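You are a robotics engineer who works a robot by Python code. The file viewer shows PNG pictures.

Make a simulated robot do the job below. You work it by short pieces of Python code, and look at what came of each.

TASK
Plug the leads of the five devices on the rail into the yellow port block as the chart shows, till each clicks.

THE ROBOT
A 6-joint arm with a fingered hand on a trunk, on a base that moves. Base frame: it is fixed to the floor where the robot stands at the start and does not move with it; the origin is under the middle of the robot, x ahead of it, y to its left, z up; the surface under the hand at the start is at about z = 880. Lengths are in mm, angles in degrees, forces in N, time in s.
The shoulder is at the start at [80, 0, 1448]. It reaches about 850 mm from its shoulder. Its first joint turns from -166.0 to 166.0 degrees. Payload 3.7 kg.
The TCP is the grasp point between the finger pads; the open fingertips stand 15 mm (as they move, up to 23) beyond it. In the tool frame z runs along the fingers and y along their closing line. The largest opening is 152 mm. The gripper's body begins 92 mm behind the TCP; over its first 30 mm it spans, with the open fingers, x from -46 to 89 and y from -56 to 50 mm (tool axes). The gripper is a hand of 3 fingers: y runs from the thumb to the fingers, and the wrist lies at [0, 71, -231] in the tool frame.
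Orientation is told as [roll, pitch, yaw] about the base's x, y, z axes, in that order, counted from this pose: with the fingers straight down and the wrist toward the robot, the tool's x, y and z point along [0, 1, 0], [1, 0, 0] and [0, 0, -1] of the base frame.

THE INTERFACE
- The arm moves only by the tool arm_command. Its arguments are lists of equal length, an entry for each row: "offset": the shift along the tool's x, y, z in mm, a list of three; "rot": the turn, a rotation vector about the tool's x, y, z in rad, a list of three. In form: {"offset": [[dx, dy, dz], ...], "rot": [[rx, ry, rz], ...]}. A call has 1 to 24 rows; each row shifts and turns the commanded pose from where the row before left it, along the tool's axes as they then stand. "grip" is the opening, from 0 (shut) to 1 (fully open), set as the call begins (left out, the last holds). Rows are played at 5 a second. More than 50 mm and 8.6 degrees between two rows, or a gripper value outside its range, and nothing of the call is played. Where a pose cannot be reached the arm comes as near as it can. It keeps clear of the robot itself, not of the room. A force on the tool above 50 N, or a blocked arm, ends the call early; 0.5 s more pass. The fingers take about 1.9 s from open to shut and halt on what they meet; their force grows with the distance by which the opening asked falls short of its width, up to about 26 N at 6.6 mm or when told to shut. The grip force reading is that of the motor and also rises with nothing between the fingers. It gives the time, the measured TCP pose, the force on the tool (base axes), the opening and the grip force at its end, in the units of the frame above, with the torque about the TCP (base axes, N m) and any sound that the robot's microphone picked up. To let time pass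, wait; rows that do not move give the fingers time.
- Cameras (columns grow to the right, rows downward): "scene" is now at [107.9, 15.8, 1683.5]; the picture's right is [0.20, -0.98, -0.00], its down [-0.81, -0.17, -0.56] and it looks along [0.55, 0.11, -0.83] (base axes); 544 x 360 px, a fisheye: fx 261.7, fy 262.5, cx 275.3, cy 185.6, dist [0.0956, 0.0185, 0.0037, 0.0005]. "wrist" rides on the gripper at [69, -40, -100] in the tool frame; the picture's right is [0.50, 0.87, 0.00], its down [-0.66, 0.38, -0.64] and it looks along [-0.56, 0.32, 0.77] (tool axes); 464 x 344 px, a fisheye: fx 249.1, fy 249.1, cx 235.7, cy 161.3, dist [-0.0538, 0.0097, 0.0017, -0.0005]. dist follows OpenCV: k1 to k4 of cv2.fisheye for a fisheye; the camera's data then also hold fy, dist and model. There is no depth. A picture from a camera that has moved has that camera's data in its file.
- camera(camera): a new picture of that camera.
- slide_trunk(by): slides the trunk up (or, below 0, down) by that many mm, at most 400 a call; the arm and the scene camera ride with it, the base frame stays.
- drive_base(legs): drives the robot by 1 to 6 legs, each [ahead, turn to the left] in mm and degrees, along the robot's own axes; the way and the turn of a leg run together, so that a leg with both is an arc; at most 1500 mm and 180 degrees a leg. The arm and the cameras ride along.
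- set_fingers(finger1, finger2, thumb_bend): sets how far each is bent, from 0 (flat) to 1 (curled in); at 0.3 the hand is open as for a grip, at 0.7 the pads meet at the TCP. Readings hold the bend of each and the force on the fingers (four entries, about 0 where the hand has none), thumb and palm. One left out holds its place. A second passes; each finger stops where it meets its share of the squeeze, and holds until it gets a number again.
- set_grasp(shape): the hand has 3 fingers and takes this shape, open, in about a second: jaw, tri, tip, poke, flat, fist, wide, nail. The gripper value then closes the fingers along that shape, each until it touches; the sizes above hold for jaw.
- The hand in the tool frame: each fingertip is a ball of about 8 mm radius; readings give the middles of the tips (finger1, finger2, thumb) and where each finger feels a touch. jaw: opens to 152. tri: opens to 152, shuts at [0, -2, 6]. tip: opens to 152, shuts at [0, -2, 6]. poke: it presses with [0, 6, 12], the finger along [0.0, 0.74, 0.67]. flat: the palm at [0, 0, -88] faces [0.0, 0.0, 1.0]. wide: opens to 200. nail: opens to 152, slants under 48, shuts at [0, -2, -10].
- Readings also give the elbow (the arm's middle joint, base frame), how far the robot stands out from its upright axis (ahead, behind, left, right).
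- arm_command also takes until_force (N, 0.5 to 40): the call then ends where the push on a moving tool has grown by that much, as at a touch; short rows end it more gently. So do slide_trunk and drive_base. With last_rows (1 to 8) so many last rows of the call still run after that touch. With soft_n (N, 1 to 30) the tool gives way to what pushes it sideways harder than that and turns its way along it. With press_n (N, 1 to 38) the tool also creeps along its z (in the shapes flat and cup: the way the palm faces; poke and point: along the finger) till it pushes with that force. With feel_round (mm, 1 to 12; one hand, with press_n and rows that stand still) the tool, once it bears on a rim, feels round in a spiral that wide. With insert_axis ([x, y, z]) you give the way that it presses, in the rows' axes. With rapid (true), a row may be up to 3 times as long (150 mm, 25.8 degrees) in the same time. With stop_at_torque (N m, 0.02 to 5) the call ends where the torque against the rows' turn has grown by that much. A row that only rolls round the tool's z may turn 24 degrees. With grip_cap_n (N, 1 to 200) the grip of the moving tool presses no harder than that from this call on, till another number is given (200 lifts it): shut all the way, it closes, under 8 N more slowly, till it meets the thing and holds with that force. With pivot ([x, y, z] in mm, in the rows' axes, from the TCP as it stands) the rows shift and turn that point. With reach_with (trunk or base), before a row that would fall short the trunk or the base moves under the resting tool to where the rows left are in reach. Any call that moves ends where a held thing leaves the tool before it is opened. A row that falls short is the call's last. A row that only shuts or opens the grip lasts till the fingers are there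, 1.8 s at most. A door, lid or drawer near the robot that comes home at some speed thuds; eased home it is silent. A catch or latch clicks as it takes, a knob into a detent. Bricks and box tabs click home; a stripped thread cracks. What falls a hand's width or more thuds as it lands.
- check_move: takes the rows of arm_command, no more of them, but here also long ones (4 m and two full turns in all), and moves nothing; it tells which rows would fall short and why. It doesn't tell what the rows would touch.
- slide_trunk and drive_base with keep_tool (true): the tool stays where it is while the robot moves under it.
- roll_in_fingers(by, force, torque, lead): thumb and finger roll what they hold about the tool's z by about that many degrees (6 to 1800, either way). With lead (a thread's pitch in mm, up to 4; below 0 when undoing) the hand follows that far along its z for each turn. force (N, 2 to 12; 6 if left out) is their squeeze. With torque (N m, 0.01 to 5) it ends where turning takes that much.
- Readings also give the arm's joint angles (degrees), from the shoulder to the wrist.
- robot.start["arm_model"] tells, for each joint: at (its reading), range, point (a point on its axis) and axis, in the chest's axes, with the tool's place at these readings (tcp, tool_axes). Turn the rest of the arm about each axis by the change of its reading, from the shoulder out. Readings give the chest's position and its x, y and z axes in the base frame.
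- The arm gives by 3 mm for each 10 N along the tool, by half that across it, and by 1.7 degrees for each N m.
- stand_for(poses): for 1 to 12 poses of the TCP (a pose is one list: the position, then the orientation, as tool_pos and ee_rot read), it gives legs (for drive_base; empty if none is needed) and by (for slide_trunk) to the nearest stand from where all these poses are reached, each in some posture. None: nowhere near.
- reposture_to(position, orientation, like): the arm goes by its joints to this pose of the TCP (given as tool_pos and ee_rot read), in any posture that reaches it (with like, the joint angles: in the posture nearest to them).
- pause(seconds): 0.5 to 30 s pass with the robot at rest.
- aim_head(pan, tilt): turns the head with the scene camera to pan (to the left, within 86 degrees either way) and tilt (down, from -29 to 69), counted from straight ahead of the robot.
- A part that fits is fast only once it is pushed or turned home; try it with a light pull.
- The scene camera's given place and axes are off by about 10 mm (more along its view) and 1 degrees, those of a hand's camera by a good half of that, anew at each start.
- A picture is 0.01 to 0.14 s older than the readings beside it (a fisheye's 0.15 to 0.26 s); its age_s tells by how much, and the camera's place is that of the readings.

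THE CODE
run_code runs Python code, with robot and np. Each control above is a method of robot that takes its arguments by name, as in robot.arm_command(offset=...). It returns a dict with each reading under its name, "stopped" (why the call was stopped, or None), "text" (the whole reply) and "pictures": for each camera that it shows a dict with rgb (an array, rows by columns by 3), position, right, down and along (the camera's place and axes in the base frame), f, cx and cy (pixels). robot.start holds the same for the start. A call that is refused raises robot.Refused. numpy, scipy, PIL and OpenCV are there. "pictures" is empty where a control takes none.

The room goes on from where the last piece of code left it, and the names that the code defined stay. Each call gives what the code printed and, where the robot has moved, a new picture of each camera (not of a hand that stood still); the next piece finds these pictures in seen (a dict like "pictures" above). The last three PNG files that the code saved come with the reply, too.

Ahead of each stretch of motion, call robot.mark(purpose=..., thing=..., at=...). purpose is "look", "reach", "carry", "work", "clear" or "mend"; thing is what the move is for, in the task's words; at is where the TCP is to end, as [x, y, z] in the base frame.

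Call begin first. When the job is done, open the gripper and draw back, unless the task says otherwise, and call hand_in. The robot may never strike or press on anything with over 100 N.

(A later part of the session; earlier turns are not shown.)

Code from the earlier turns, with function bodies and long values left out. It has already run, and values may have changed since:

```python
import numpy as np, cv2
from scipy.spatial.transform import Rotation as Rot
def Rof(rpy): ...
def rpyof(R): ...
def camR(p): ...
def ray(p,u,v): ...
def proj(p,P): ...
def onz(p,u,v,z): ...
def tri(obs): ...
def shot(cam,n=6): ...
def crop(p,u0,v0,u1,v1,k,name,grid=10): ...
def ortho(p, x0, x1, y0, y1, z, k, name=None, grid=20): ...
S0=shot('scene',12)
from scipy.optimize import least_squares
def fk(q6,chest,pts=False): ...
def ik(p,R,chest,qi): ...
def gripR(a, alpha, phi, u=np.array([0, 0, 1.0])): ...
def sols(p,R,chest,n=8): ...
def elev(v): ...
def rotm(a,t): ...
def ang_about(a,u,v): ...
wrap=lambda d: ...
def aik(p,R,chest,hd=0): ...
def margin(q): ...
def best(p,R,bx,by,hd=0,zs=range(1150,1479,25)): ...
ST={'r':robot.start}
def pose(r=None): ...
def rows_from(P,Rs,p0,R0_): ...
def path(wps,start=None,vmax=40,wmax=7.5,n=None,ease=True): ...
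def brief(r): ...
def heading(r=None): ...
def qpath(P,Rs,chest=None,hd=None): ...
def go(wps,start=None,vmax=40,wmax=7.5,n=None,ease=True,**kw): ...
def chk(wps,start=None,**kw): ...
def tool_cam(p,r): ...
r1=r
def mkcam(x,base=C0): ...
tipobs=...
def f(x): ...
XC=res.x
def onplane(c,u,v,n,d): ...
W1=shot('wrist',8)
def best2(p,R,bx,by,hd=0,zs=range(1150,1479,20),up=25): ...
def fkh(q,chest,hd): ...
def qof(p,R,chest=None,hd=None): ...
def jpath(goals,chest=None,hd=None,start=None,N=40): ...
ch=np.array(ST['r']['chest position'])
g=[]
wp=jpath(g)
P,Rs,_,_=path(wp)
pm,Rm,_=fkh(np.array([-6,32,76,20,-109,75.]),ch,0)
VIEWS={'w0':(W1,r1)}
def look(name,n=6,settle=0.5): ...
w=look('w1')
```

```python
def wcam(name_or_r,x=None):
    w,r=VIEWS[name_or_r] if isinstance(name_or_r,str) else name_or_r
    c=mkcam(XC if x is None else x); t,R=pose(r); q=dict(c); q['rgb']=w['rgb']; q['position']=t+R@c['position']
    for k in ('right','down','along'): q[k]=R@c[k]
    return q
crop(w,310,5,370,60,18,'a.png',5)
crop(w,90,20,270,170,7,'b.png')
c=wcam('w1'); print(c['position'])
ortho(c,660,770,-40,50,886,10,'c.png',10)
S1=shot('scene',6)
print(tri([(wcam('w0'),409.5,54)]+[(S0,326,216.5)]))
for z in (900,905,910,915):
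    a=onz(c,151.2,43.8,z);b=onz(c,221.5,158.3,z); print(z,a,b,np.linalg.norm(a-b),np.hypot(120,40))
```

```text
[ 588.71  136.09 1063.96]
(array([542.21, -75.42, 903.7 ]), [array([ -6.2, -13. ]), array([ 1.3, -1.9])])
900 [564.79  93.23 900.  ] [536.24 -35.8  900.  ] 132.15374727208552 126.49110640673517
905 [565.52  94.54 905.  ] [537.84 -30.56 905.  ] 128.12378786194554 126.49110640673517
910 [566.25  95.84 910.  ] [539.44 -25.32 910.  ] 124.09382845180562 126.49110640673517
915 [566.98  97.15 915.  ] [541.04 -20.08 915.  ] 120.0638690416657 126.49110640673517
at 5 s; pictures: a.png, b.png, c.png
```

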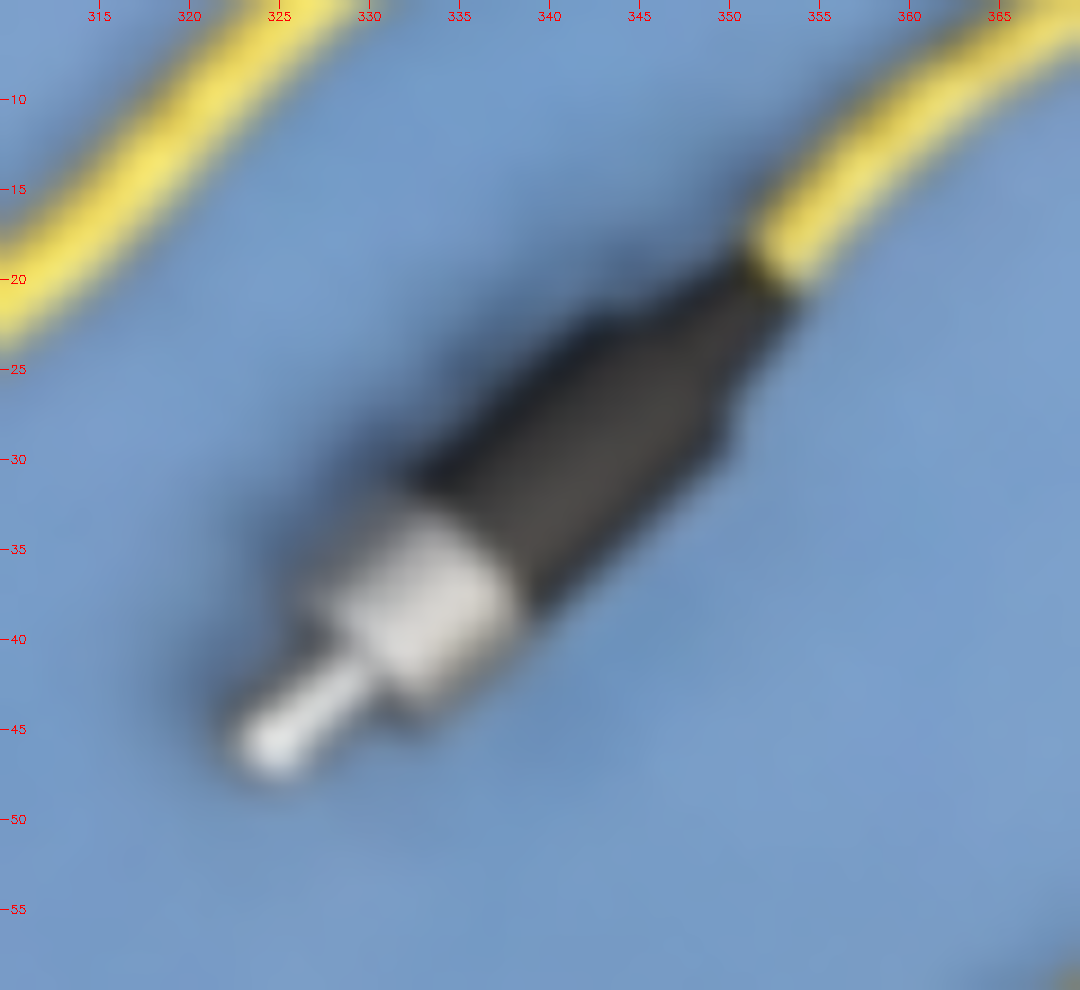

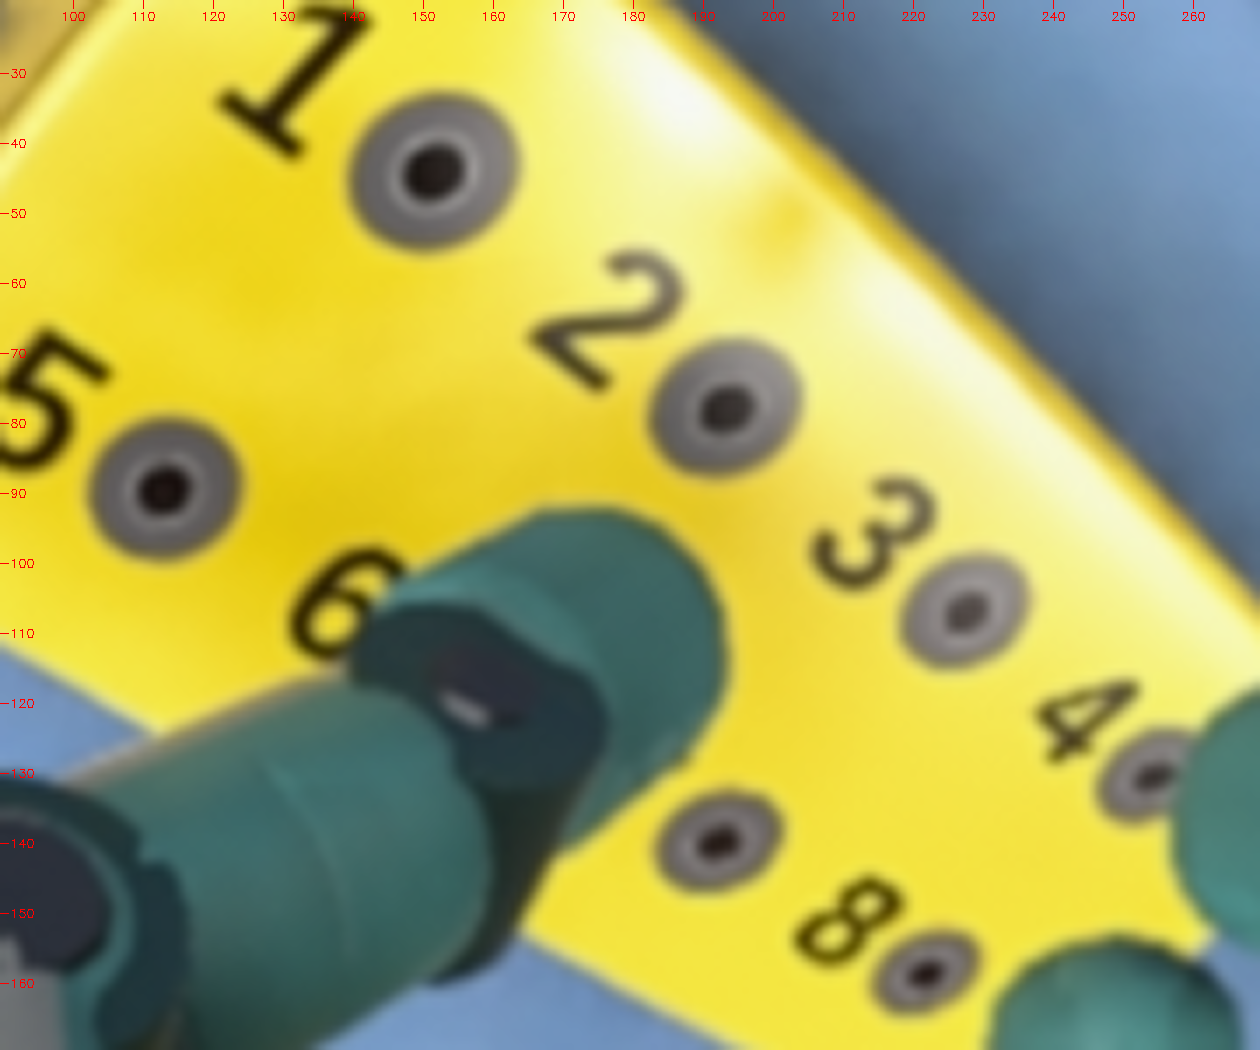

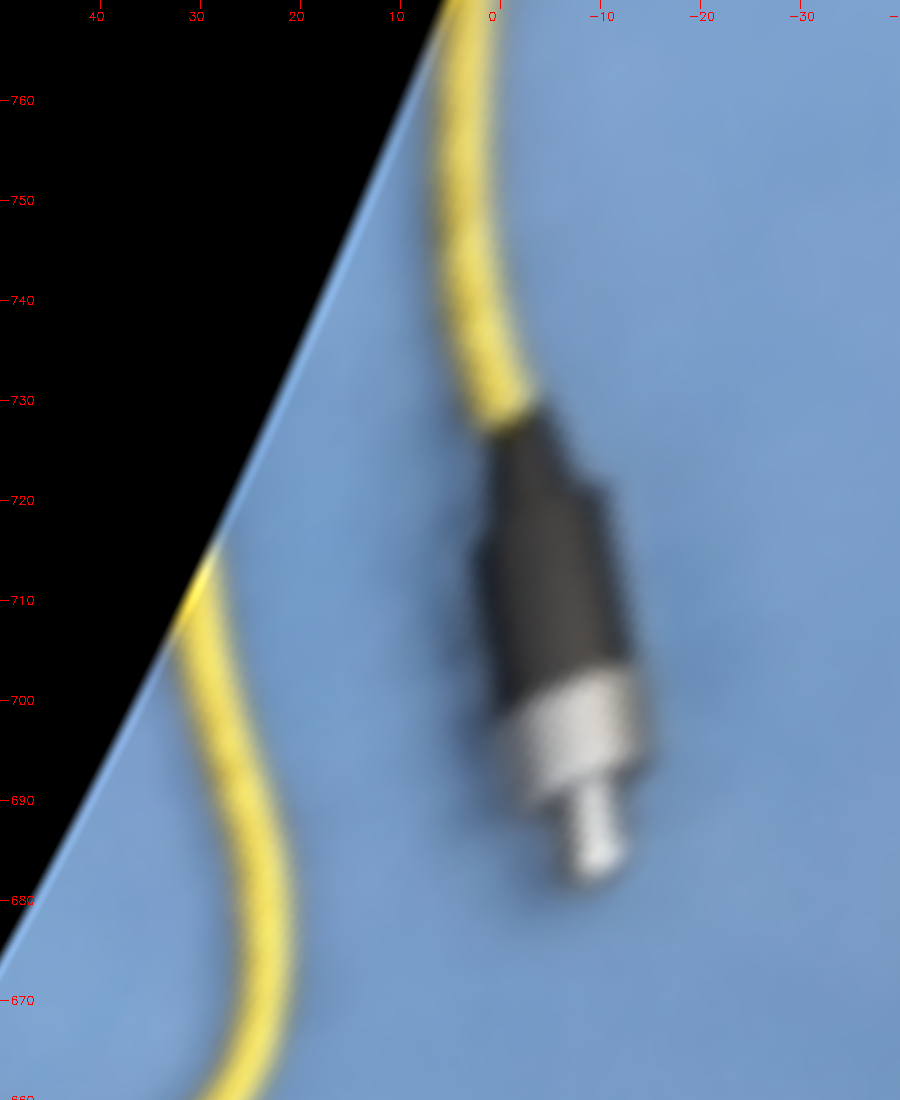

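```python
ortho(S1,560,950,-400,0,886,3,'a.png',50)
PL={'black':([644,120],[-1,-.09,0]),'blue':([715,-3],[-1,-.2,0]),'yellow':([705,-135],[-1,0,0]),'red':([738,-318],[-1,-.27,0]),'white':([662,284],[-1,.06,0])}
def tcp_for(pinch,R,phi):
    e=np.array([np.cos(np.radians(phi)),np.sin(np.radians(phi)),0]); return np.array(pinch,float)-R@(-7.5*e+[0,0,6.5])
for bx,by in [(240,0),(240,-50),(265,0),(265,-50),(290,-30)]:
  print('base',bx,by)
  for phi,al in [(150,42),(30,42)]:
    s=''
    for k,(p,a) in PL.items():
        R=gripR(a,al,phi); m,z=best2(tcp_for(np.r_[p,888.],R,phi),R,bx,by,zs=range(1150,1479,10)); s+=f' {k} {m:3.0f}@{z}'
    for pt in ([570,55,932],[573,15,932],[530,50,932],[538,-28,932]):
        R=gripR([0,0,-1],al,phi,np.array([-1.,-.1,0])/np.hypot(1,.1))
        m,z=best2(tcp_for(pt,R,phi),R,bx,by); s+=f' ins {m:3.0f}@{z}'
    print('  ',phi,al,s)
c=wcam('w1')
for uv in [(59,200),(59,300),(58,150),(44,300),(3,280),(20,140),(5,114),(17,135)]:
    d=ray(c,*uv); n=np.array([-d[1],d[0]]);n/=np.linalg.norm(n); print(uv,d,'passes axis at',n@c['position'][:2],'z at x=0',c['position'][2]-d[2]*c['position'][0]/d[0])
```

```text
base 240 0
   150 42  black  20@1470 blue   5@1380 yellow   0@1350 red -99@None white  15@1410 ins  27@1470 ins  27@1470 ins  12@1470 ins  -1@1470
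   30 42  black   8@1450 blue  14@1400 yellow  17@1400 red   1@1290 white -12@1270 ins  21@1470 ins  29@1470 ins   0@1470 ins  20@1470
base 240 -50
   150 42  black  22@1460 blue   7@1380 yellow   4@1380 red -99@None white   9@1370 ins  27@1470 ins  27@1470 ins  22@1470 ins   8@1470
   30 42  black   4@1420 blue  11@1390 yellow  16@1410 red   8@1340 white -99@None ins  13@1470 ins  20@1470 ins  -1@1470 ins   8@1470
base 265 0
   150 42  black  16@1470 blue   7@1420 yellow   2@1390 red -99@None white  16@1440 ins  24@1470 ins  13@1470 ins -22@1470 ins -13@1470
   30 42  black   8@1470 blue  17@1440 yellow  19@1430 red   4@1350 white -10@1320 ins   8@1470 ins  18@1470 ins -13@1470 ins -29@1470
base 265 -50
   150 42  black  21@1470 blue  10@1420 yellow   7@1420 red -99@None white  11@1410 ins  21@1430 ins  23@1470 ins  22@1470 ins -12@1470
   30 42  black   5@1450 blue  14@1430 yellow  17@1440 red   9@1380 white -18@1220 ins   4@1470 ins   9@1470 ins -11@1470 ins -11@1470
base 290 -30
   150 42  black  17@1470 blue  10@1450 yellow   6@1440 red -20@1200 white  13@1450 ins  19@1470 ins   0@1470 ins -15@1470 ins -25@1210
   30 42  black   4@1470 blue  16@1460 yellow  21@1470 red   8@1410 white -12@1320 ins  -5@1470 ins  -4@1470 ins -18@1210 ins -29@1190
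(59, 200) [-0.74 -0.28 -0.61] passes axis at 80.180411042524 z at x=0 576.9426138416167
(59, 300) [-0.9  -0.34 -0.27] passes axis at 83.85418821049912 z at x=0 886.3389609154877
(58, 150) [-0.64 -0.2  -0.75] passes axis at 45.2483948540096 z at x=0 372.8941284867642
(44, 300) [-0.92 -0.29 -0.26] passes axis at 45.254867812856446 z at x=0 895.7760681507003
(3, 280) [-0.95 -0.12 -0.3 ] passes axis at -61.33753310815396 z at x=0 877.3662823853468
(20, 140) [-0.68 -0.03 -0.73] passes axis at -106.30367489895968 z at x=0 434.72672917688135
(5, 114) [-0.65  0.07 -0.76] passes axis at -202.39019197821625 z at x=0 371.64496873001247
(17, 135) [-0.68 -0.01 -0.74] passes axis at -124.38691600283599 z at x=0 422.8340988393418
at 5 s; pictures: a.png
```

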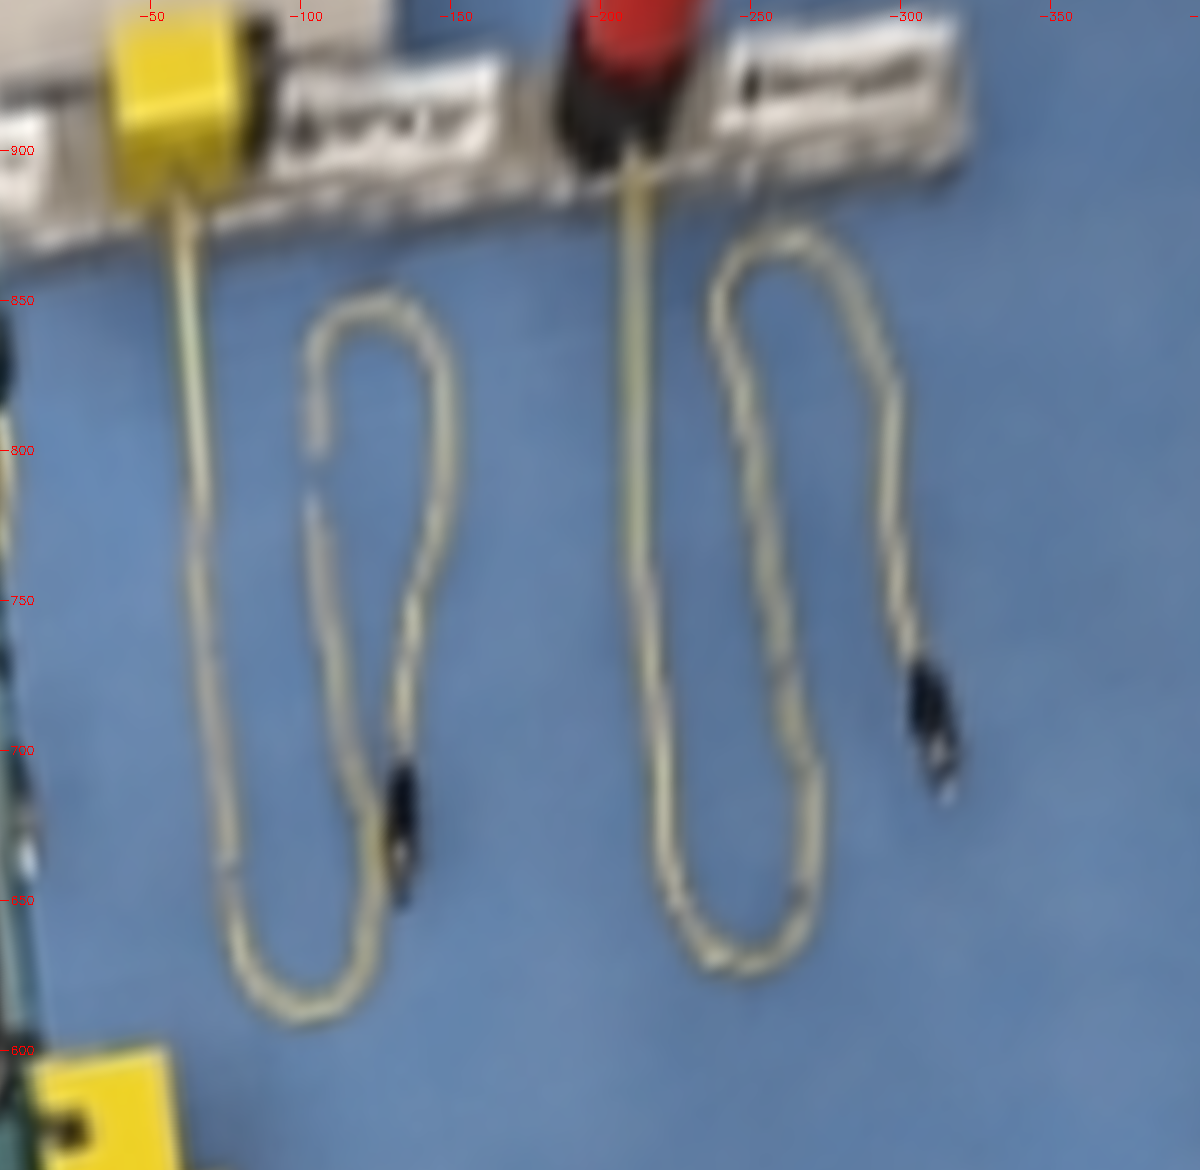

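```python
AL=42;PHI=30
for al in (30,36,42):
  for z in (940,955,970):
    R=gripR([-1,-.09,0],al,PHI); q=qof([399,135,z],R); print(al,z,np.round(q),round(margin(q)))
g=[([399,135,950],gripR([-1,-.09,0],32,PHI))]
wp=jpath(g); P,Rs,_,_=path(wp); qpath(P,Rs); chk(wp)
```

```text
30 940 [ -27.   26.   72.  -32. -115. -117.] 0
30 955 [ -27.   26.   75.  -32. -117. -118.] -2
30 970 [ -27.   27.   78.  -33. -120. -120.] -5
36 940 [ -26.   31.   62.  -30. -114. -117.] 1
36 955 [ -26.   31.   65.  -31. -117. -119.] -2
36 970 [ -26.   31.   69.  -32. -120. -121.] -5
42 940 [ -25.   36.   49.  -28. -112. -117.] 3
42 955 [ -25.   35.   54.  -29. -116. -119.] -1
42 970 [ -25.   35.   58.  -29. -119. -121.] -4
[578.  43. 983.] [  -6.   32.   76.   19. -109.   72.] 6
[583.  46. 982.] [  -7.   32.   76.   18. -109.   67.] 6
[589.  52. 982.] [  -8.   32.   75.   16. -110.   60.] 5
[595.  59. 981.] [  -8.   32.   75.   14. -110.   53.] 5
[599.  67. 980.] [  -9.   31.   75.   12. -110.   46.] 5
[602.  75. 979.] [ -10.   31.   75.   10. -110.   39.] 5
[603.  84. 977.] [ -11.   31.   75.    8. -111.   31.] 4
[604.  94. 976.] [ -11.   31.   74.    6. -111.   24.] 4
[602. 104. 974.] [ -12.   31.   74.    5. -111.   17.] 4
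[600. 114. 971.] [ -13.   31.   74.    3. -111.   10.] 4
[595. 124. 969.] [ -14.   30.   74.    1. -112.    3.] 3
[590. 134. 966.] [ -14.   30.   74.   -1. -112.   -4.] 3
[583. 143. 963.] [ -15.   30.   74.   -3. -112.  -11.] 3
[574. 151. 960.] [ -16.   30.   73.   -5. -113.  -18.] 2
[565. 158. 956.] [ -17.   30.   73.   -7. -113.  -25.] 2
[554. 165. 953.] [ -17.   30.   73.   -9. -113.  -32.] 2
[542. 170. 949.] [ -18.   30.   73.  -11. -113.  -39.] 2
[530. 173. 946.] [ -19.   29.   73.  -12. -114.  -46.] 1
[517. 176. 944.] [ -20.   29.   72.  -14. -114.  -53.] 1
[503. 177. 941.] [ -20.   29.   72.  -16. -114.  -60.] 1
[489. 176. 939.] [ -21.   29.   72.  -18. -114.  -68.] 1
[475. 174. 938.] [ -22.   29.   72.  -20. -115.  -75.] 0
[461. 171. 938.] [ -23.   29.   72.  -22. -115.  -82.] 0
[448. 166. 938.] [ -24.   28.   71.  -24. -115.  -89.] 0
[434. 160. 939.] [ -24.   28.   71.  -26. -116.  -96.] -1
[422. 153. 942.] [ -25.   28.   71.  -28. -116. -103.] -1
[411. 145. 945.] [ -26.   28.   71.  -29. -116. -110.] -1
[402. 138. 948.] [ -26.   28.   71.  -31. -116. -116.] -1
[399. 135. 950.] [ -27.   28.   71.  -32. -116. -118.] -1
29 every row is in reach
fingertips at the last pose, as now bent (base frame): [[435.0, 172.0, 936.0], [456.0, 177.0, 931.0], [452.0, 128.0, 922.0]]
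at 5 s; pictures: scene, wrist
```

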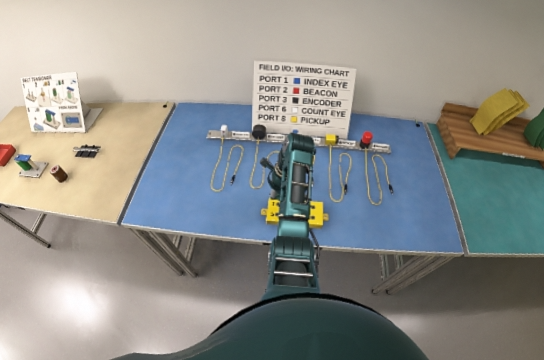

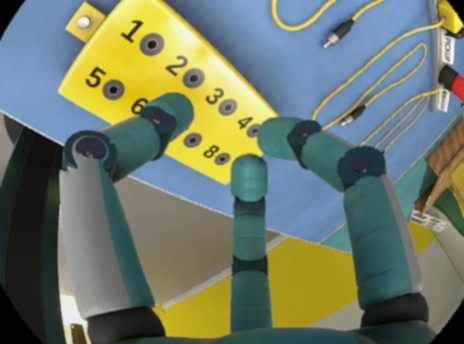

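```python
def qs_at(p,R,bx,by,z,hd):
    q=qof(p,R,[bx,by,z],hd); return (np.round(q),round(margin(q))) if q is not None else None
for bx,by,hd in [(255,20,9),(255,45,20),(250,66,30)]:
    print(bx,by,hd)
    for k in ('black','blue'):
        p,a=PL[k]; R=gripR(a,AL,PHI); t=tcp_for(np.r_[p,888.],R,PHI)
        for z in (1420,1446,1476):
            print('  ',k,z,qs_at(t,R,bx,by,z,hd),qs_at(t+[0,0,60],R,bx,by,z,hd))
    for pt in ([570,95,932],[573,15,932]):
        R=gripR([0,0,-1],AL,PHI,np.array([-1.,-.1,0])/np.hypot(1,.1)); t=tcp_for(pt,R,PHI)
        for z in (1446,1476): print('   ins',pt,z,qs_at(t,R,bx,by,z,hd),qs_at(t+[0,0,60],R,bx,by,z,hd))
```

```text
255 20 9
   black 1420 (array([ -11.,   30.,   57.,  -30., -112., -123.]), 3) (array([ -11.,   29.,   72.,  -34., -123., -131.]), -8)
   black 1446 (array([ -11.,   31.,   48.,  -29., -105., -119.]), 10) (array([ -11.,   29.,   66.,  -32., -119., -127.]), -4)
   black 1476 (array([ -11.,   36.,   33.,  -28.,  -96., -114.]), 19) (array([ -11.,   30.,   58.,  -30., -113., -123.]), 2)
   blue 1420 (array([   3.,   40.,   38.,  -36.,  -93., -135.]), 22) (array([   3.,   37.,   58.,  -37., -106., -145.]), 9)
   blue 1446 None (array([   3.,   37.,   51.,  -36., -101., -142.]), 14)
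   blue 1476 None (array([   3.,   40.,   39.,  -36.,  -94., -136.]), 21)
   ins [570, 95, 932] 1446 (array([ -67.,  -31.,  112.,  -71., -102.,  -35.]), 13) (array([ -67.,  -33.,  126.,  -74., -106.,  -46.]), 9)
   ins [570, 95, 932] 1476 (array([ -67.,  -29.,  104.,  -70., -100.,  -29.]), 15) (array([ -67.,  -32.,  119.,  -73., -104.,  -40.]), 11)
   ins [573, 15, 932] 1446 (array([-29., -42., 115., -80., -65., -36.]), 24) (array([-29., -46., 129., -75., -67., -48.]), 18)
   ins [573, 15, 932] 1476 (array([-29., -40., 107., -83., -64., -30.]), 26) (array([-29., -44., 122., -78., -66., -42.]), 22)
255 45 20
   black 1420 (array([   5.,   28.,   61.,  -32., -110., -128.]), 5) (array([   5.,   27.,   75.,  -36., -122., -137.]), -7)
   black 1446 (array([   5.,   29.,   53.,  -31., -105., -124.]), 10) (array([   5.,   27.,   69.,  -34., -117., -133.]), -2)
   black 1476 (array([   5.,   32.,   40.,  -30.,  -96., -119.]), 19) (array([   5.,   28.,   62.,  -32., -111., -129.]), 4)
   blue 1420 (array([  19.,   41.,   36.,  -37.,  -90., -139.]), 25) (array([  19.,   37.,   57.,  -38., -103., -149.]), 12)
   blue 1446 None (array([  19.,   38.,   50.,  -37.,  -98., -145.]), 17)
   blue 1476 None (array([  19.,   40.,   38.,  -37.,  -91., -140.]), 24)
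   ins [570, 95, 932] 1446 (array([-45., -37., 114., -74., -90., -34.]), 25) (array([-45., -40., 128., -74., -94., -45.]), 19)
   ins [570, 95, 932] 1476 (array([-45., -35., 106., -74., -89., -29.]), 26) (array([-45., -39., 121., -74., -92., -40.]), 23)
   ins [573, 15, 932] 1446 (array([  47.,  -42.,  115., -116.,   -3.,  -21.]), 24) (array([  47.,  -46.,  129.,  -14.,  -10., -123.]), 18)
   ins [573, 15, 932] 1476 (array([  47.,  -40.,  107., -159.,   -7.,   22.]), 5) (array([  47.,  -44.,  122.,  -31.,   -5., -107.]), 22)
250 66 30
   black 1420 (array([  19.,   28.,   60.,  -33., -108., -132.]), 7) (array([  19.,   28.,   74.,  -37., -119., -140.]), -4)
   black 1446 (array([  19.,   30.,   51.,  -33., -102., -128.]), 13) (array([  19.,   28.,   68.,  -35., -114., -137.]), 1)
   black 1476 (array([  19.,   34.,   38.,  -32.,  -93., -123.]), 22) (array([  19.,   28.,   61.,  -34., -108., -132.]), 7)
   blue 1420 (array([  33.,   47.,   24.,  -38.,  -82., -138.]), 22) (array([  33.,   40.,   51.,  -38.,  -99., -150.]), 16)
   blue 1446 None (array([  33.,   41.,   43.,  -37.,  -93., -146.]), 22)
   blue 1476 None (array([  33.,   46.,   27.,  -38.,  -84., -139.]), 25)
   ins [570, 95, 932] 1446 (array([ -6., -40., 115., -80., -63., -39.]), 26) (array([ -6., -43., 129., -74., -65., -51.]), 18)
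   ins [570, 95, 932] 1476 (array([ -6., -38., 107., -83., -62., -32.]), 28) (array([ -6., -42., 122., -77., -64., -45.]), 24)
   ins [573, 15, 932] 1446 (array([ 79., -37., 114.,  80., -19., 137.]), 29) (array([ 79., -40., 128.,  53., -24., 166.]), 6)
   ins [573, 15, 932] 1476 (array([ 79., -35., 106.,  97., -19., 119.]), 31) (array([ 79., -39., 121.,  65., -21., 153.]), 19)
at 5 s; pictures: none, as the robot has not moved
```

```python
def Rins(yaw=0,al=None,phi=None):
    y=np.radians(yaw); return gripR([0,0,-1],al or AL,phi or PHI,-np.array([np.cos(y),np.sin(y),0]))
for y in (0,100,-100):
  for x in (280,320,360,400,440):
    R=Rins(0); t=tcp_for([x,y,902],R,PHI); q=qof(t,R)
    a=robot.stand_for(poses=[list(t)+list(rpyof(R))])
    print(x,y,np.round(q),'elbow',np.round(fkh(q,ch,0)[2][2]),a['legs'],a['by'])
```

```text
280 0 [ -94.  -36.  106.  -58. -119.  -14.] elbow [  92. -173. 1150.] [] 0.0
320 0 [-60. -35. 106. -73. -89. -29.] elbow [  -5. -143. 1146.] [] 0.0
360 0 [-39. -31. 105. -78. -71. -36.] elbow [ -33.  -90. 1135.] [[75.0, 0.0]] 0.0
400 0 [-28. -26. 102. -79. -61. -41.] elbow [ -23.  -53. 1123.] [[0.0, -90.0], [75.0, 0.0], [0.0, 90.0]] 0.0
440 0 [-21. -20.  99. -78. -55. -45.] elbow [   2.  -30. 1113.] [] 0.0
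280 100 [ -92.  -21.   99.  -64. -121.  -24.] elbow [  82.  -89. 1115.] [] 0.0
320 100 [ -78.  -20.   99.  -69. -108.  -30.] elbow [  61.  -83. 1114.] [] 0.0
360 100 [-65. -18.  98. -72. -97. -35.] elbow [  48.  -66. 1111.] [] 0.0
400 100 [-54. -15.  95. -74. -87. -39.] elbow [  48.  -44. 1108.] [] 0.0
440 100 [-46. -11.  92. -75. -79. -42.] elbow [  59.  -21. 1104.] [] 0.0
280 -100 [ 96. -39. 107.  85. -58. 115.] elbow [ 101.  189. 1160.] [] 0.0
320 -100 [ 48. -37. 107. 110. -13. 108.] elbow [ -40.  134. 1154.] [[75.0, 0.0]] 0.0
360 -100 [ 28. -33. 105. -99.  -8. -37.] elbow [ -57.   72. 1140.] [[75.0, 0.0]] 0.0
400 -100 [ 19. -27. 103. -81. -16. -53.] elbow [ -37.   40. 1126.] [[-75.0, 0.0]] 0.0
440 -100 [ 14. -21.  99. -75. -21. -58.] elbow [  -7.   22. 1115.] [] 0.0
at 5 s; pictures: scene, wrist
```

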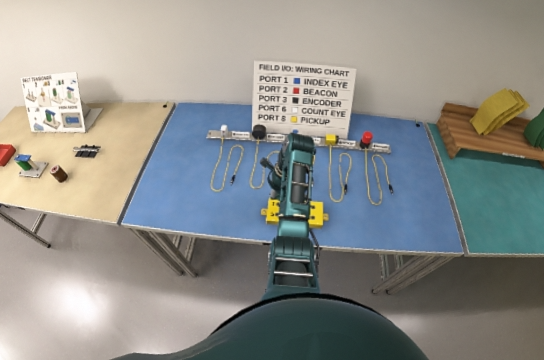

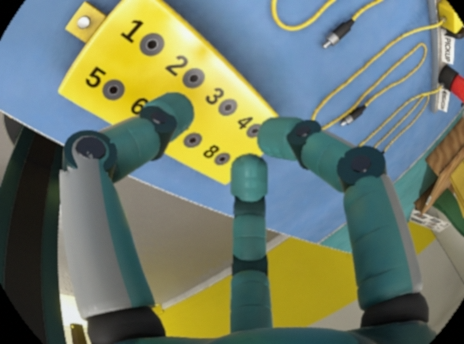

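```python
p,a=PL['black']; Rg=gripR(a,AL,PHI); tg=tcp_for(np.r_[p,888.],Rg,PHI); print(tg,rpyof(Rg))
for bx in (190,205,220,235):
    print(bx,[(z,qs_at(tg,Rg,bx,0,z,0)) for z in (1380,1400,1420)],qs_at(tg+[0,0,62],Rg,bx,0,1476,0))
```

```text
[642.78 119.89 897.85] [ 37.95 -19.55 118.36]
190 [(1380, (array([ -21.,   50.,   26.,  -28., -103., -117.]), 12)), (1400, None), (1420, None)] None
205 [(1380, (array([ -22.,   44.,   40.,  -29., -109., -120.]), 6)), (1400, (array([ -22.,   46.,   30.,  -28., -103., -116.]), 12)), (1420, None)] None
220 [(1380, (array([ -22.,   39.,   49.,  -29., -113., -121.]), 2)), (1400, (array([ -22.,   41.,   41.,  -28., -108., -118.]), 7)), (1420, (array([ -22.,   43.,   31.,  -27., -102., -115.]), 13))] (array([ -22.,   42.,   35.,  -28., -104., -116.]), 11)
235 [(1380, (array([ -23.,   36.,   56.,  -30., -117., -122.]), -2)), (1400, (array([ -23.,   36.,   50.,  -29., -112., -120.]), 3)), (1420, (array([ -23.,   38.,   42.,  -28., -107., -117.]), 8))] (array([ -23.,   37.,   45.,  -28., -109., -118.]), 6)
at 5 s; pictures: none, as the robot has not moved
```

```python
robot.mark(purpose='reach',thing='plug of the encoder lead',at=[643,120,898])
r=robot.slide_trunk(by=29); ST['r']=r; brief(r)
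goal=(tg+[-225,0,62],Rg)
wp=jpath([goal],N=40)
r=go(wp[:18])
w=look('w2',settle=0)
crop(w,0,0,464,344,3,'a.png',20)
print(qs_at(*goal,0,0,ST['r']['chest position'][2],0))
P,Rs,_,_=path(jpath([goal])); qpath(P,Rs)
```

```text
t 6.5 stop None pos [575.5, 42.0, 1013.8] rpy [5.3, -21.6, -65.2] F [0.9, 0.3, 0.6] T [0.01, 0.02, 0.02]
   q [-6.1, 32.2, 0.0, 76.1, 20.0, -109.3, 75.0] chest [0.7, 0.0, 1473.3] bend [0.67, 0.67, 0.52] ff [0.0, 0.0, 0.0, 0.0, 0.0, 0.0] tips [[10.6, 5.4, 6.6], [-10.8, 6.1, 7.1], [0.4, -42.1, 6.2]]
t 9.6 stop None pos [595.4, 137.9, 971.0] rpy [1.3, -27.3, 23.7] F [-0.2, -0.1, -0.2] T [0.02, 0.02, -0.01]
   q [-13.5, 35.6, 0.0, 60.1, -1.3, -108.4, -11.3] chest [0.3, 0.1, 1473.3] bend [0.67, 0.67, 0.52] ff [0.1, 0.0, 0.1, 0.1, 0.1, 0.1] tips [[10.6, 5.4, 6.6], [-10.8, 6.1, 7.1], [0.4, -42.1, 6.2]]
   extra {"joints allow a turn about the tool's z of": [190.0, -160.0]}
(array([ -23.,   40.,   40.,  -28., -107., -117.]), 8)
[593. 141. 969.] [ -14.   36.   60.   -2. -108.  -13.] 7
[587. 146. 966.] [ -14.   36.   59.   -3. -108.  -18.] 7
[578. 152. 962.] [ -15.   36.   57.   -5. -108.  -25.] 7
[569. 158. 958.] [ -15.   37.   56.   -7. -108.  -32.] 7
[558. 162. 954.] [ -16.   37.   55.   -8. -108.  -38.] 7
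[547. 166. 951.] [ -17.   37.   54.  -10. -108.  -45.] 7
[534. 168. 948.] [ -17.   37.   52.  -11. -108.  -52.] 7
[522. 168. 946.] [ -18.   38.   51.  -13. -108.  -58.] 7
[509. 168. 944.] [ -18.   38.   50.  -15. -108.  -65.] 7
[496. 166. 943.] [ -19.   38.   49.  -16. -107.  -71.] 8
[483. 163. 942.] [ -19.   38.   47.  -18. -107.  -78.] 8
[471. 158. 943.] [ -20.   39.   46.  -20. -107.  -84.] 8
[459. 153. 944.] [ -20.   39.   45.  -21. -107.  -91.] 8
[447. 146. 947.] [ -21.   39.   44.  -23. -107.  -97.] 8
[437. 138. 950.] [ -22.   39.   43.  -25. -107. -104.] 8
[427. 130. 954.] [ -22.   40.   41.  -26. -107. -110.] 8
[421. 123. 958.] [ -22.   40.   40.  -27. -107. -115.] 8
[418. 120. 960.] [ -23.   40.   40.  -28. -107. -117.] 8
at 10 s; pictures: scene, wrist, a.png
```

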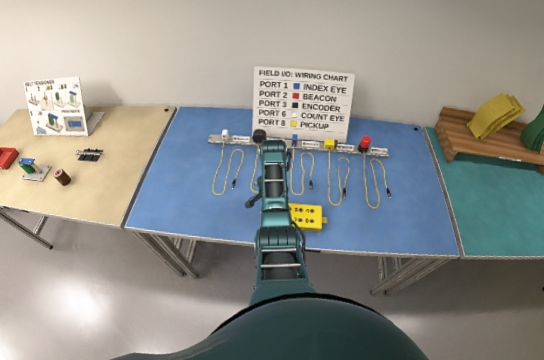

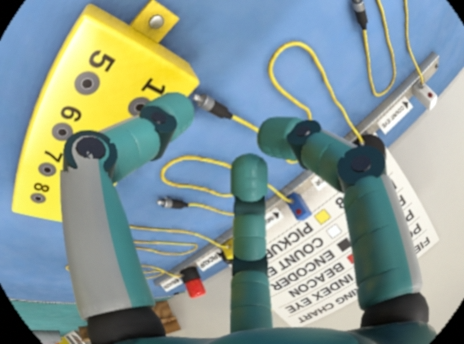

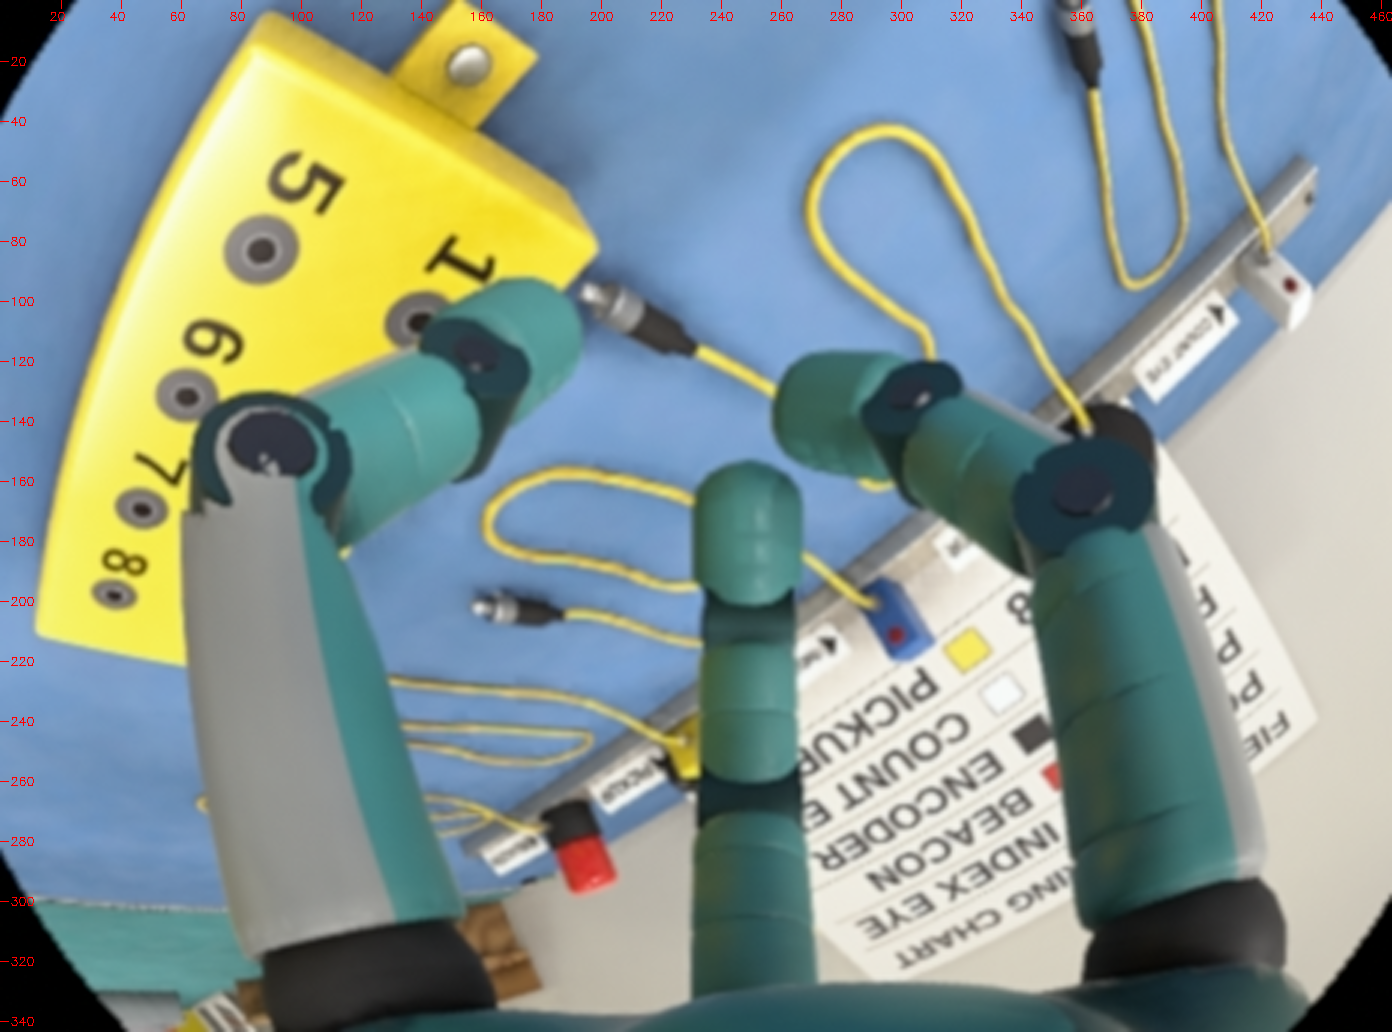

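```python
wp=jpath([goal],N=30); s=np.linspace(0,1,31)[1:]
wp=[(p+[0,0,16*np.sin(np.pi*k)],R) for (p,R),k in zip(wp,s)]
print([np.round(p+R@[0,-42,6]) for p,R in wp[::3]])
r=go(wp)
w=look('w3',settle=0)
r=robot.drive_base(legs=[[225,0]]); ST['r']=r; brief(r); print(r['robot x, y, heading'])
w=look('w4')
brief(ST['r'])
crop(VIEWS['w3'][0],0,0,464,344,3,'a.png',20)
crop(w,0,0,464,344,3,'b.png',20)
```

```text
[array([561., 126., 946.]), array([550., 131., 945.]), array([538., 134., 945.]), array([524., 135., 944.]), array([509., 133., 942.]), array([494., 130., 941.]), array([479., 124., 940.]), array([464., 116., 939.]), array([451., 105., 939.]), array([439.,  93., 940.])]
t 13.7 stop None pos [418.7, 119.2, 960.2] rpy [37.9, -19.3, 118.6] F [-1.5, 0.2, -1.0] T [0.0, -0.02, 0.01]
   q [-22.7, 40.8, 0.0, 37.4, -27.9, -104.9, -116.2] chest [-0.7, 0.2, 1477.1] bend [0.67, 0.67, 0.52] ff [0.0, 0.0, 0.1, 0.1, 0.1, 0.0] tips [[10.6, 5.4, 6.6], [-10.8, 6.1, 7.1], [0.4, -42.1, 6.2]]
   extra {"joints allow a turn about the tool's z of": [10.0, -60.0]}
t 15.9 stop None pos [643.6, 120.3, 956.2] rpy [38.0, -19.3, 118.4] F [1.1, -0.2, 0.6] T [0.01, -0.02, 0.0]
   q [-22.7, 40.7, 0.0, 37.4, -27.9, -104.8, -116.1] chest [226.1, 0.8, 1476.7] bend [0.67, 0.67, 0.52] ff [0.0, 0.0, 0.0, 0.0, 0.0, 0.0] tips [[10.6, 5.4, 6.6], [-10.8, 6.1, 7.1], [0.4, -42.1, 6.2]]
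[221.7, 1.7, 0.1]
t 16.4 stop None pos [640.3, 120.8, 958.3] rpy [37.9, -19.4, 118.5] F [0.5, -0.2, 0.0] T [-0.02, 0.0, 0.01]
   q [-22.7, 40.7, 0.0, 37.4, -27.9, -104.8, -116.1] chest [223.5, -0.3, 1477.8] bend [0.67, 0.67, 0.52] ff [0.0, 0.0, 0.1, 0.0, 0.0, 0.0] tips [[10.6, 5.4, 6.6], [-10.8, 6.1, 7.1], [0.4, -42.1, 6.2]]
   extra {'mean force': [0.05, 0.32, 0.05]}
at 16 s; pictures: scene, wrist, a.png, b.png
```

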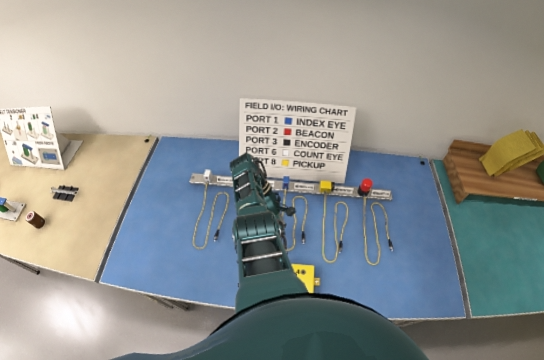

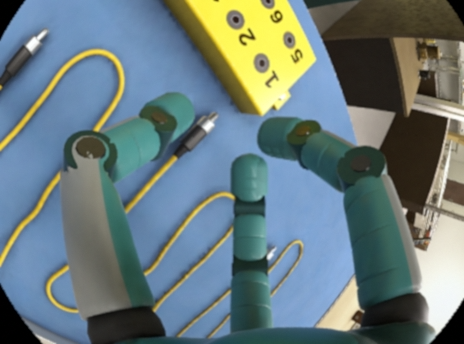

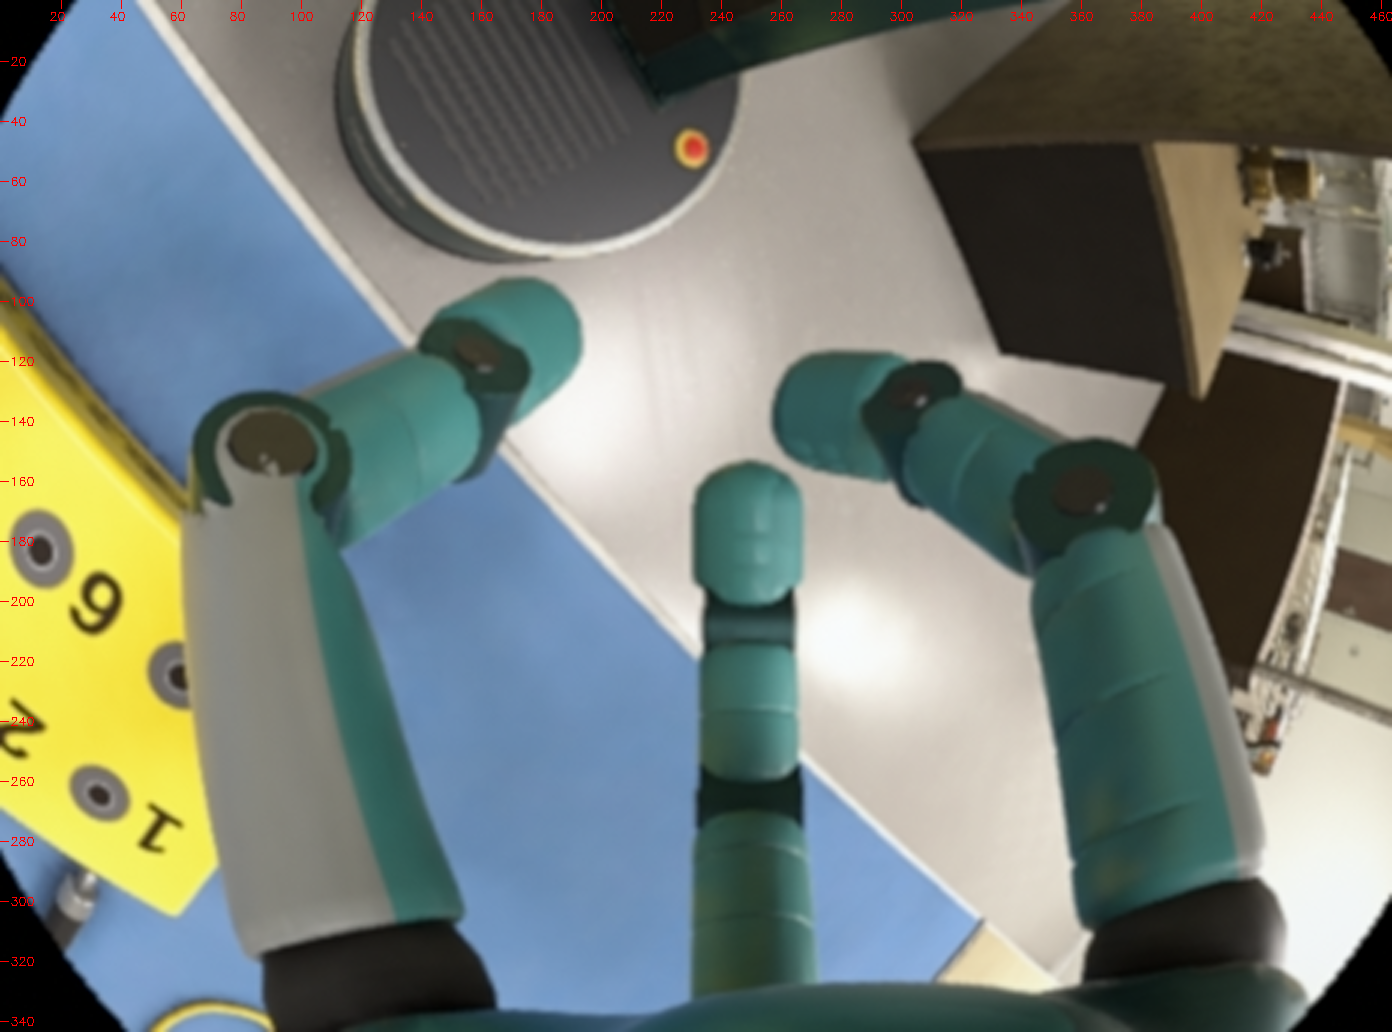

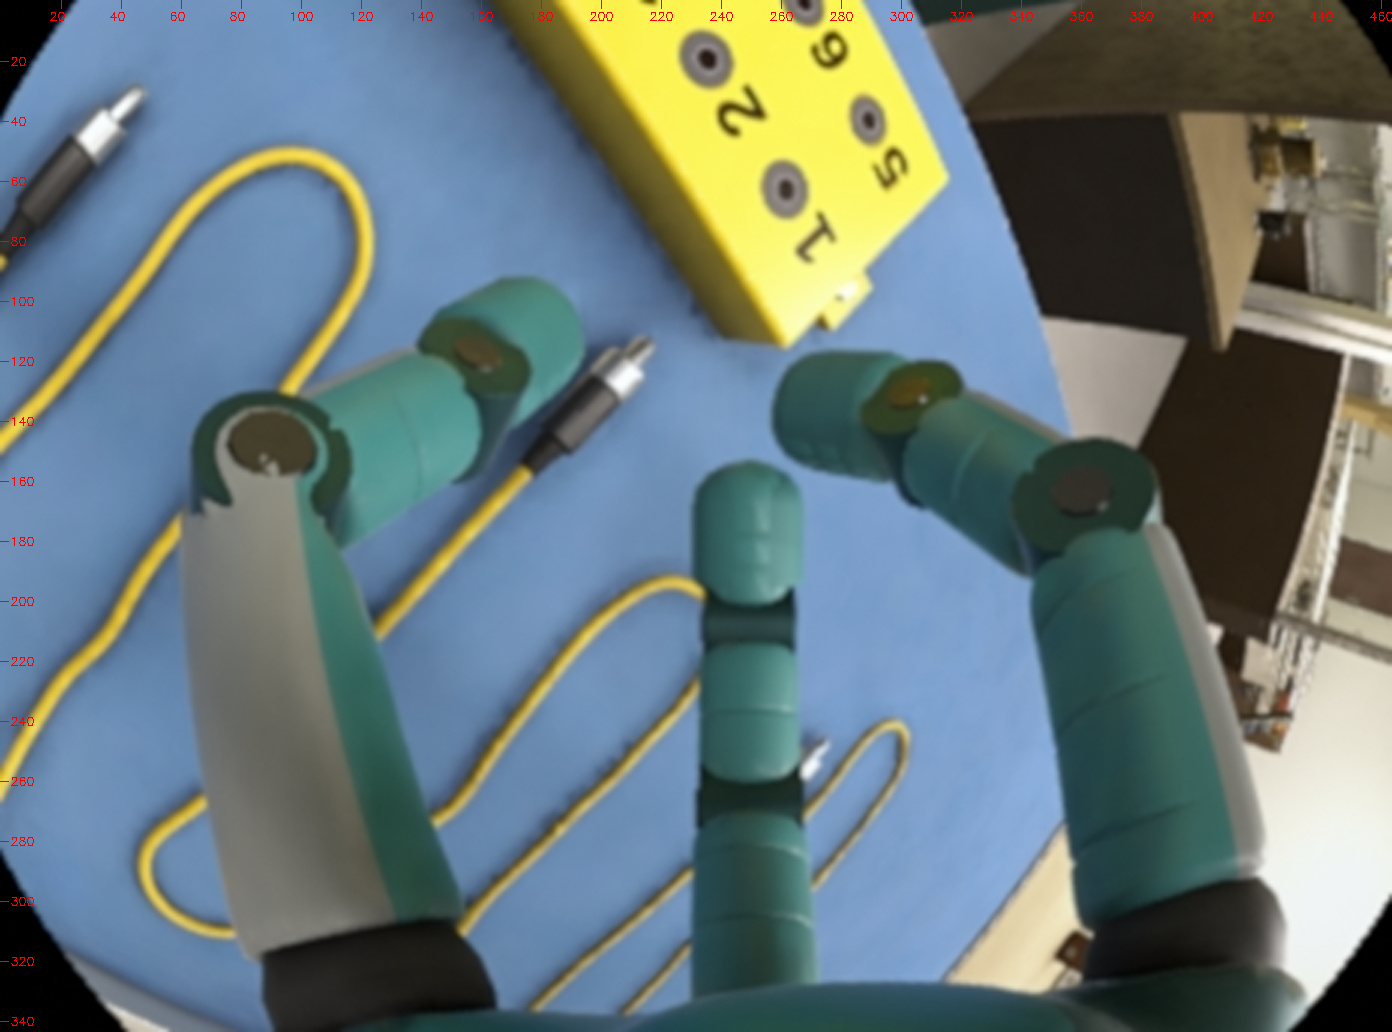

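```python
def portxyz(B,k):
    i=(k-1)%4; j=(k-1)//4; y=np.radians(B[3]); ex=np.array([np.cos(y),np.sin(y),0]); ey=np.array([-np.sin(y),np.cos(y),0])
    return np.array(B[:3])-ey*B[4]*i-ex*B[5]*j
def refine_port(c,u,v,z=907,rad=10.5):
    P=onz(c,u,v,z)
    for it in range(4):
        g=np.arange(-13,13.01,.2); X,Y=np.meshgrid(g,g)
        uv=proj(c,np.stack([P[0]+X,P[1]+Y,np.full_like(X,z)],-1)).astype(np.float32)
        im=cv2.remap(c['rgb'].astype(np.float32),uv[...,0],uv[...,1],cv2.INTER_LINEAR)
        yel=(im[...,0]+im[...,1])/2-im[...,2]; rr=np.hypot(X,Y)
        bg=np.median(yel[(rr>9.5)&(rr<10.5)]); m=np.clip((.75*bg-yel)/(.5*bg),0,1)*(rr<rad)
        P=P+[(m*X).sum()/m.sum(),(m*Y).sum()/m.sum(),0]
    return proj(c,P),np.sqrt(m.sum()*.04/np.pi)
POBS=[]
man={'w1':{1:(151.2,43.8),2:(193,77.8),3:(227.4,106.8),5:(112.8,89.3),7:(192,139.8),8:(221.5,158.3)},
     'w2':{5:(86.5,82.8),6:(61.7,131.3),7:(46.5,168.8),8:(37.7,197.3)},
     'w3':{6:(13.3,182.5),1:(32.7,263.7)},
     'w4':{2:(235,19),1:(261.3,62.5),5:(288.7,39.3)}}
for vn,d in man.items():
    for k,uv in d.items():
        q,rad=refine_port(wcam(vn),*uv); print(vn,k,q,q-uv,round(rad,2)); POBS.append((vn,k,q if np.abs(q-uv).max()<1 else np.array(uv)))
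def perturb(c,d):
    q=dict(c); q['position']=c['position']+d[:3]; Rr=Rot.from_rotvec(np.radians(d[3:])).as_matrix()
    for k in ('right','down','along'): q[k]=Rr@c[k]
    return q
VD={}
def bundle(unsettled=('w2','w3')):
    global XC,BL
    vs=sorted(set(o[0] for o in POBS))
    def f(x):
        xc=x[:6];B=x[6:12];res=[]
        cams={v:perturb(wcam(v,xc),x[12+6*i:18+6*i]) for i,v in enumerate(vs)}
        for v,k,uv in POBS: res+=list((proj(cams[v],portxyz(B,k))-uv)/.3)
        c=mkcam(xc)
        for P,uv in tipobs: res+=list((proj(c,P)-uv)/2)
        res+=list(xc[:3]/6)+list(xc[3:]/.6)+[(B[4]-B[5])/.3]
        for i,v in enumerate(vs):
            s=2 if v in unsettled else 1
            res+=list(x[12+6*i:15+6*i]/(.6*s))+list(x[15+6*i:18+6*i]/(.12*s))
        return np.array(res)
    r=least_squares(f,np.r_[XC,BL,np.zeros(6*len(vs))]); XC=r.x[:6];BL=r.x[6:12]
    sd=np.sqrt(np.diag(np.linalg.inv(r.jac.T@r.jac)))
    print('cost',r.cost,'XC',XC,'+-',sd[:6],'\nBL',BL,'+-',sd[6:12])
    for i,v in enumerate(vs): VD[v]=r.x[12+6*i:18+6*i]; print(v,VD[v])
    print('port res',np.round(r.fun[:2*len(POBS)]*.3,1)); print('tip res',np.round(r.fun[2*len(POBS):2*len(POBS)+12]*2,1))
BL=np.array([566,95,907,5.7,40,40.]); bundle()
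crop(VIEWS['w4'][0],165,100,230,170,16,'a.png',5)
crop(VIEWS['w2'][0],185,80,245,130,18,'b.png',5)
crop(VIEWS['w4'][0],0,20,60,95,14,'c.png',5)
```

```text
w1 1 [151.9   44.14] [0.7  0.34] 8.02
w1 2 [193.73  77.49] [ 0.73 -0.31] 7.95
w1 3 [227.65 106.8 ] [ 0.25 -0.  ] 7.66
w1 5 [113.04  89.61] [0.24 0.31] 7.97
w1 7 [192.29 139.94] [0.29 0.14] 7.7
w1 8 [221.84 158.57] [0.34 0.27] 7.34
w2 5 [86.3 82.9] [-0.2  0.1] 7.93
w2 6 [ 64.57 133.67] [2.87 2.37] 8.57
w2 7 [ 46.7  169.19] [0.2  0.39] 7.59
w2 8 [ 37.58 197.72] [-0.12  0.42] 7.18
w3 6 [ 13.25 182.75] [-0.05  0.25] 7.87
w3 1 [ 32.68 264.28] [-0.02  0.58] 7.74
w4 2 [235.14  19.2 ] [0.14 0.2 ] 7.71
w4 1 [261.36  62.75] [0.06 0.25] 7.65
w4 5 [288.93  39.65] [0.23 0.35] 7.33
cost 34.482662242628415 XC [-6.45 -6.95  1.17  0.56  0.59 -0.37] +- [0.72 0.74 0.81 0.23 0.23 0.27] 
BL [567.97  98.   909.5    6.26  39.76  40.11] +- [0.52 0.47 1.07 0.29 0.27 0.28]
w1 [ 0.37  0.91 -0.03  0.05 -0.01  0.21]
w2 [ 1.55  0.48  0.62  0.13 -0.14 -0.82]
w3 [-0.43 -1.07 -0.69 -0.1   0.06 -0.2 ]
w4 [-0.65 -0.76  0.05 -0.07  0.07  0.13]
port res [-0.3 -0.2 -0.4  0.1  0.1 -0.2  0.2  0.1  0.2  0.   0.4  0.1  0.5  0.2  0.1  0.1 -0.2 -0.2 -0.5 -0.   0.2 -0.  -0.2  0.   0.   0.3  0.1 -0.2 -0.1
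 -0.3]
tip res [-1.   2.8  0.7 -0.6 -0.   4.3 -2.2  1.6  0.6 -3.2  0.6  5.1]
at 16 s; pictures: a.png, b.png, c.png
```

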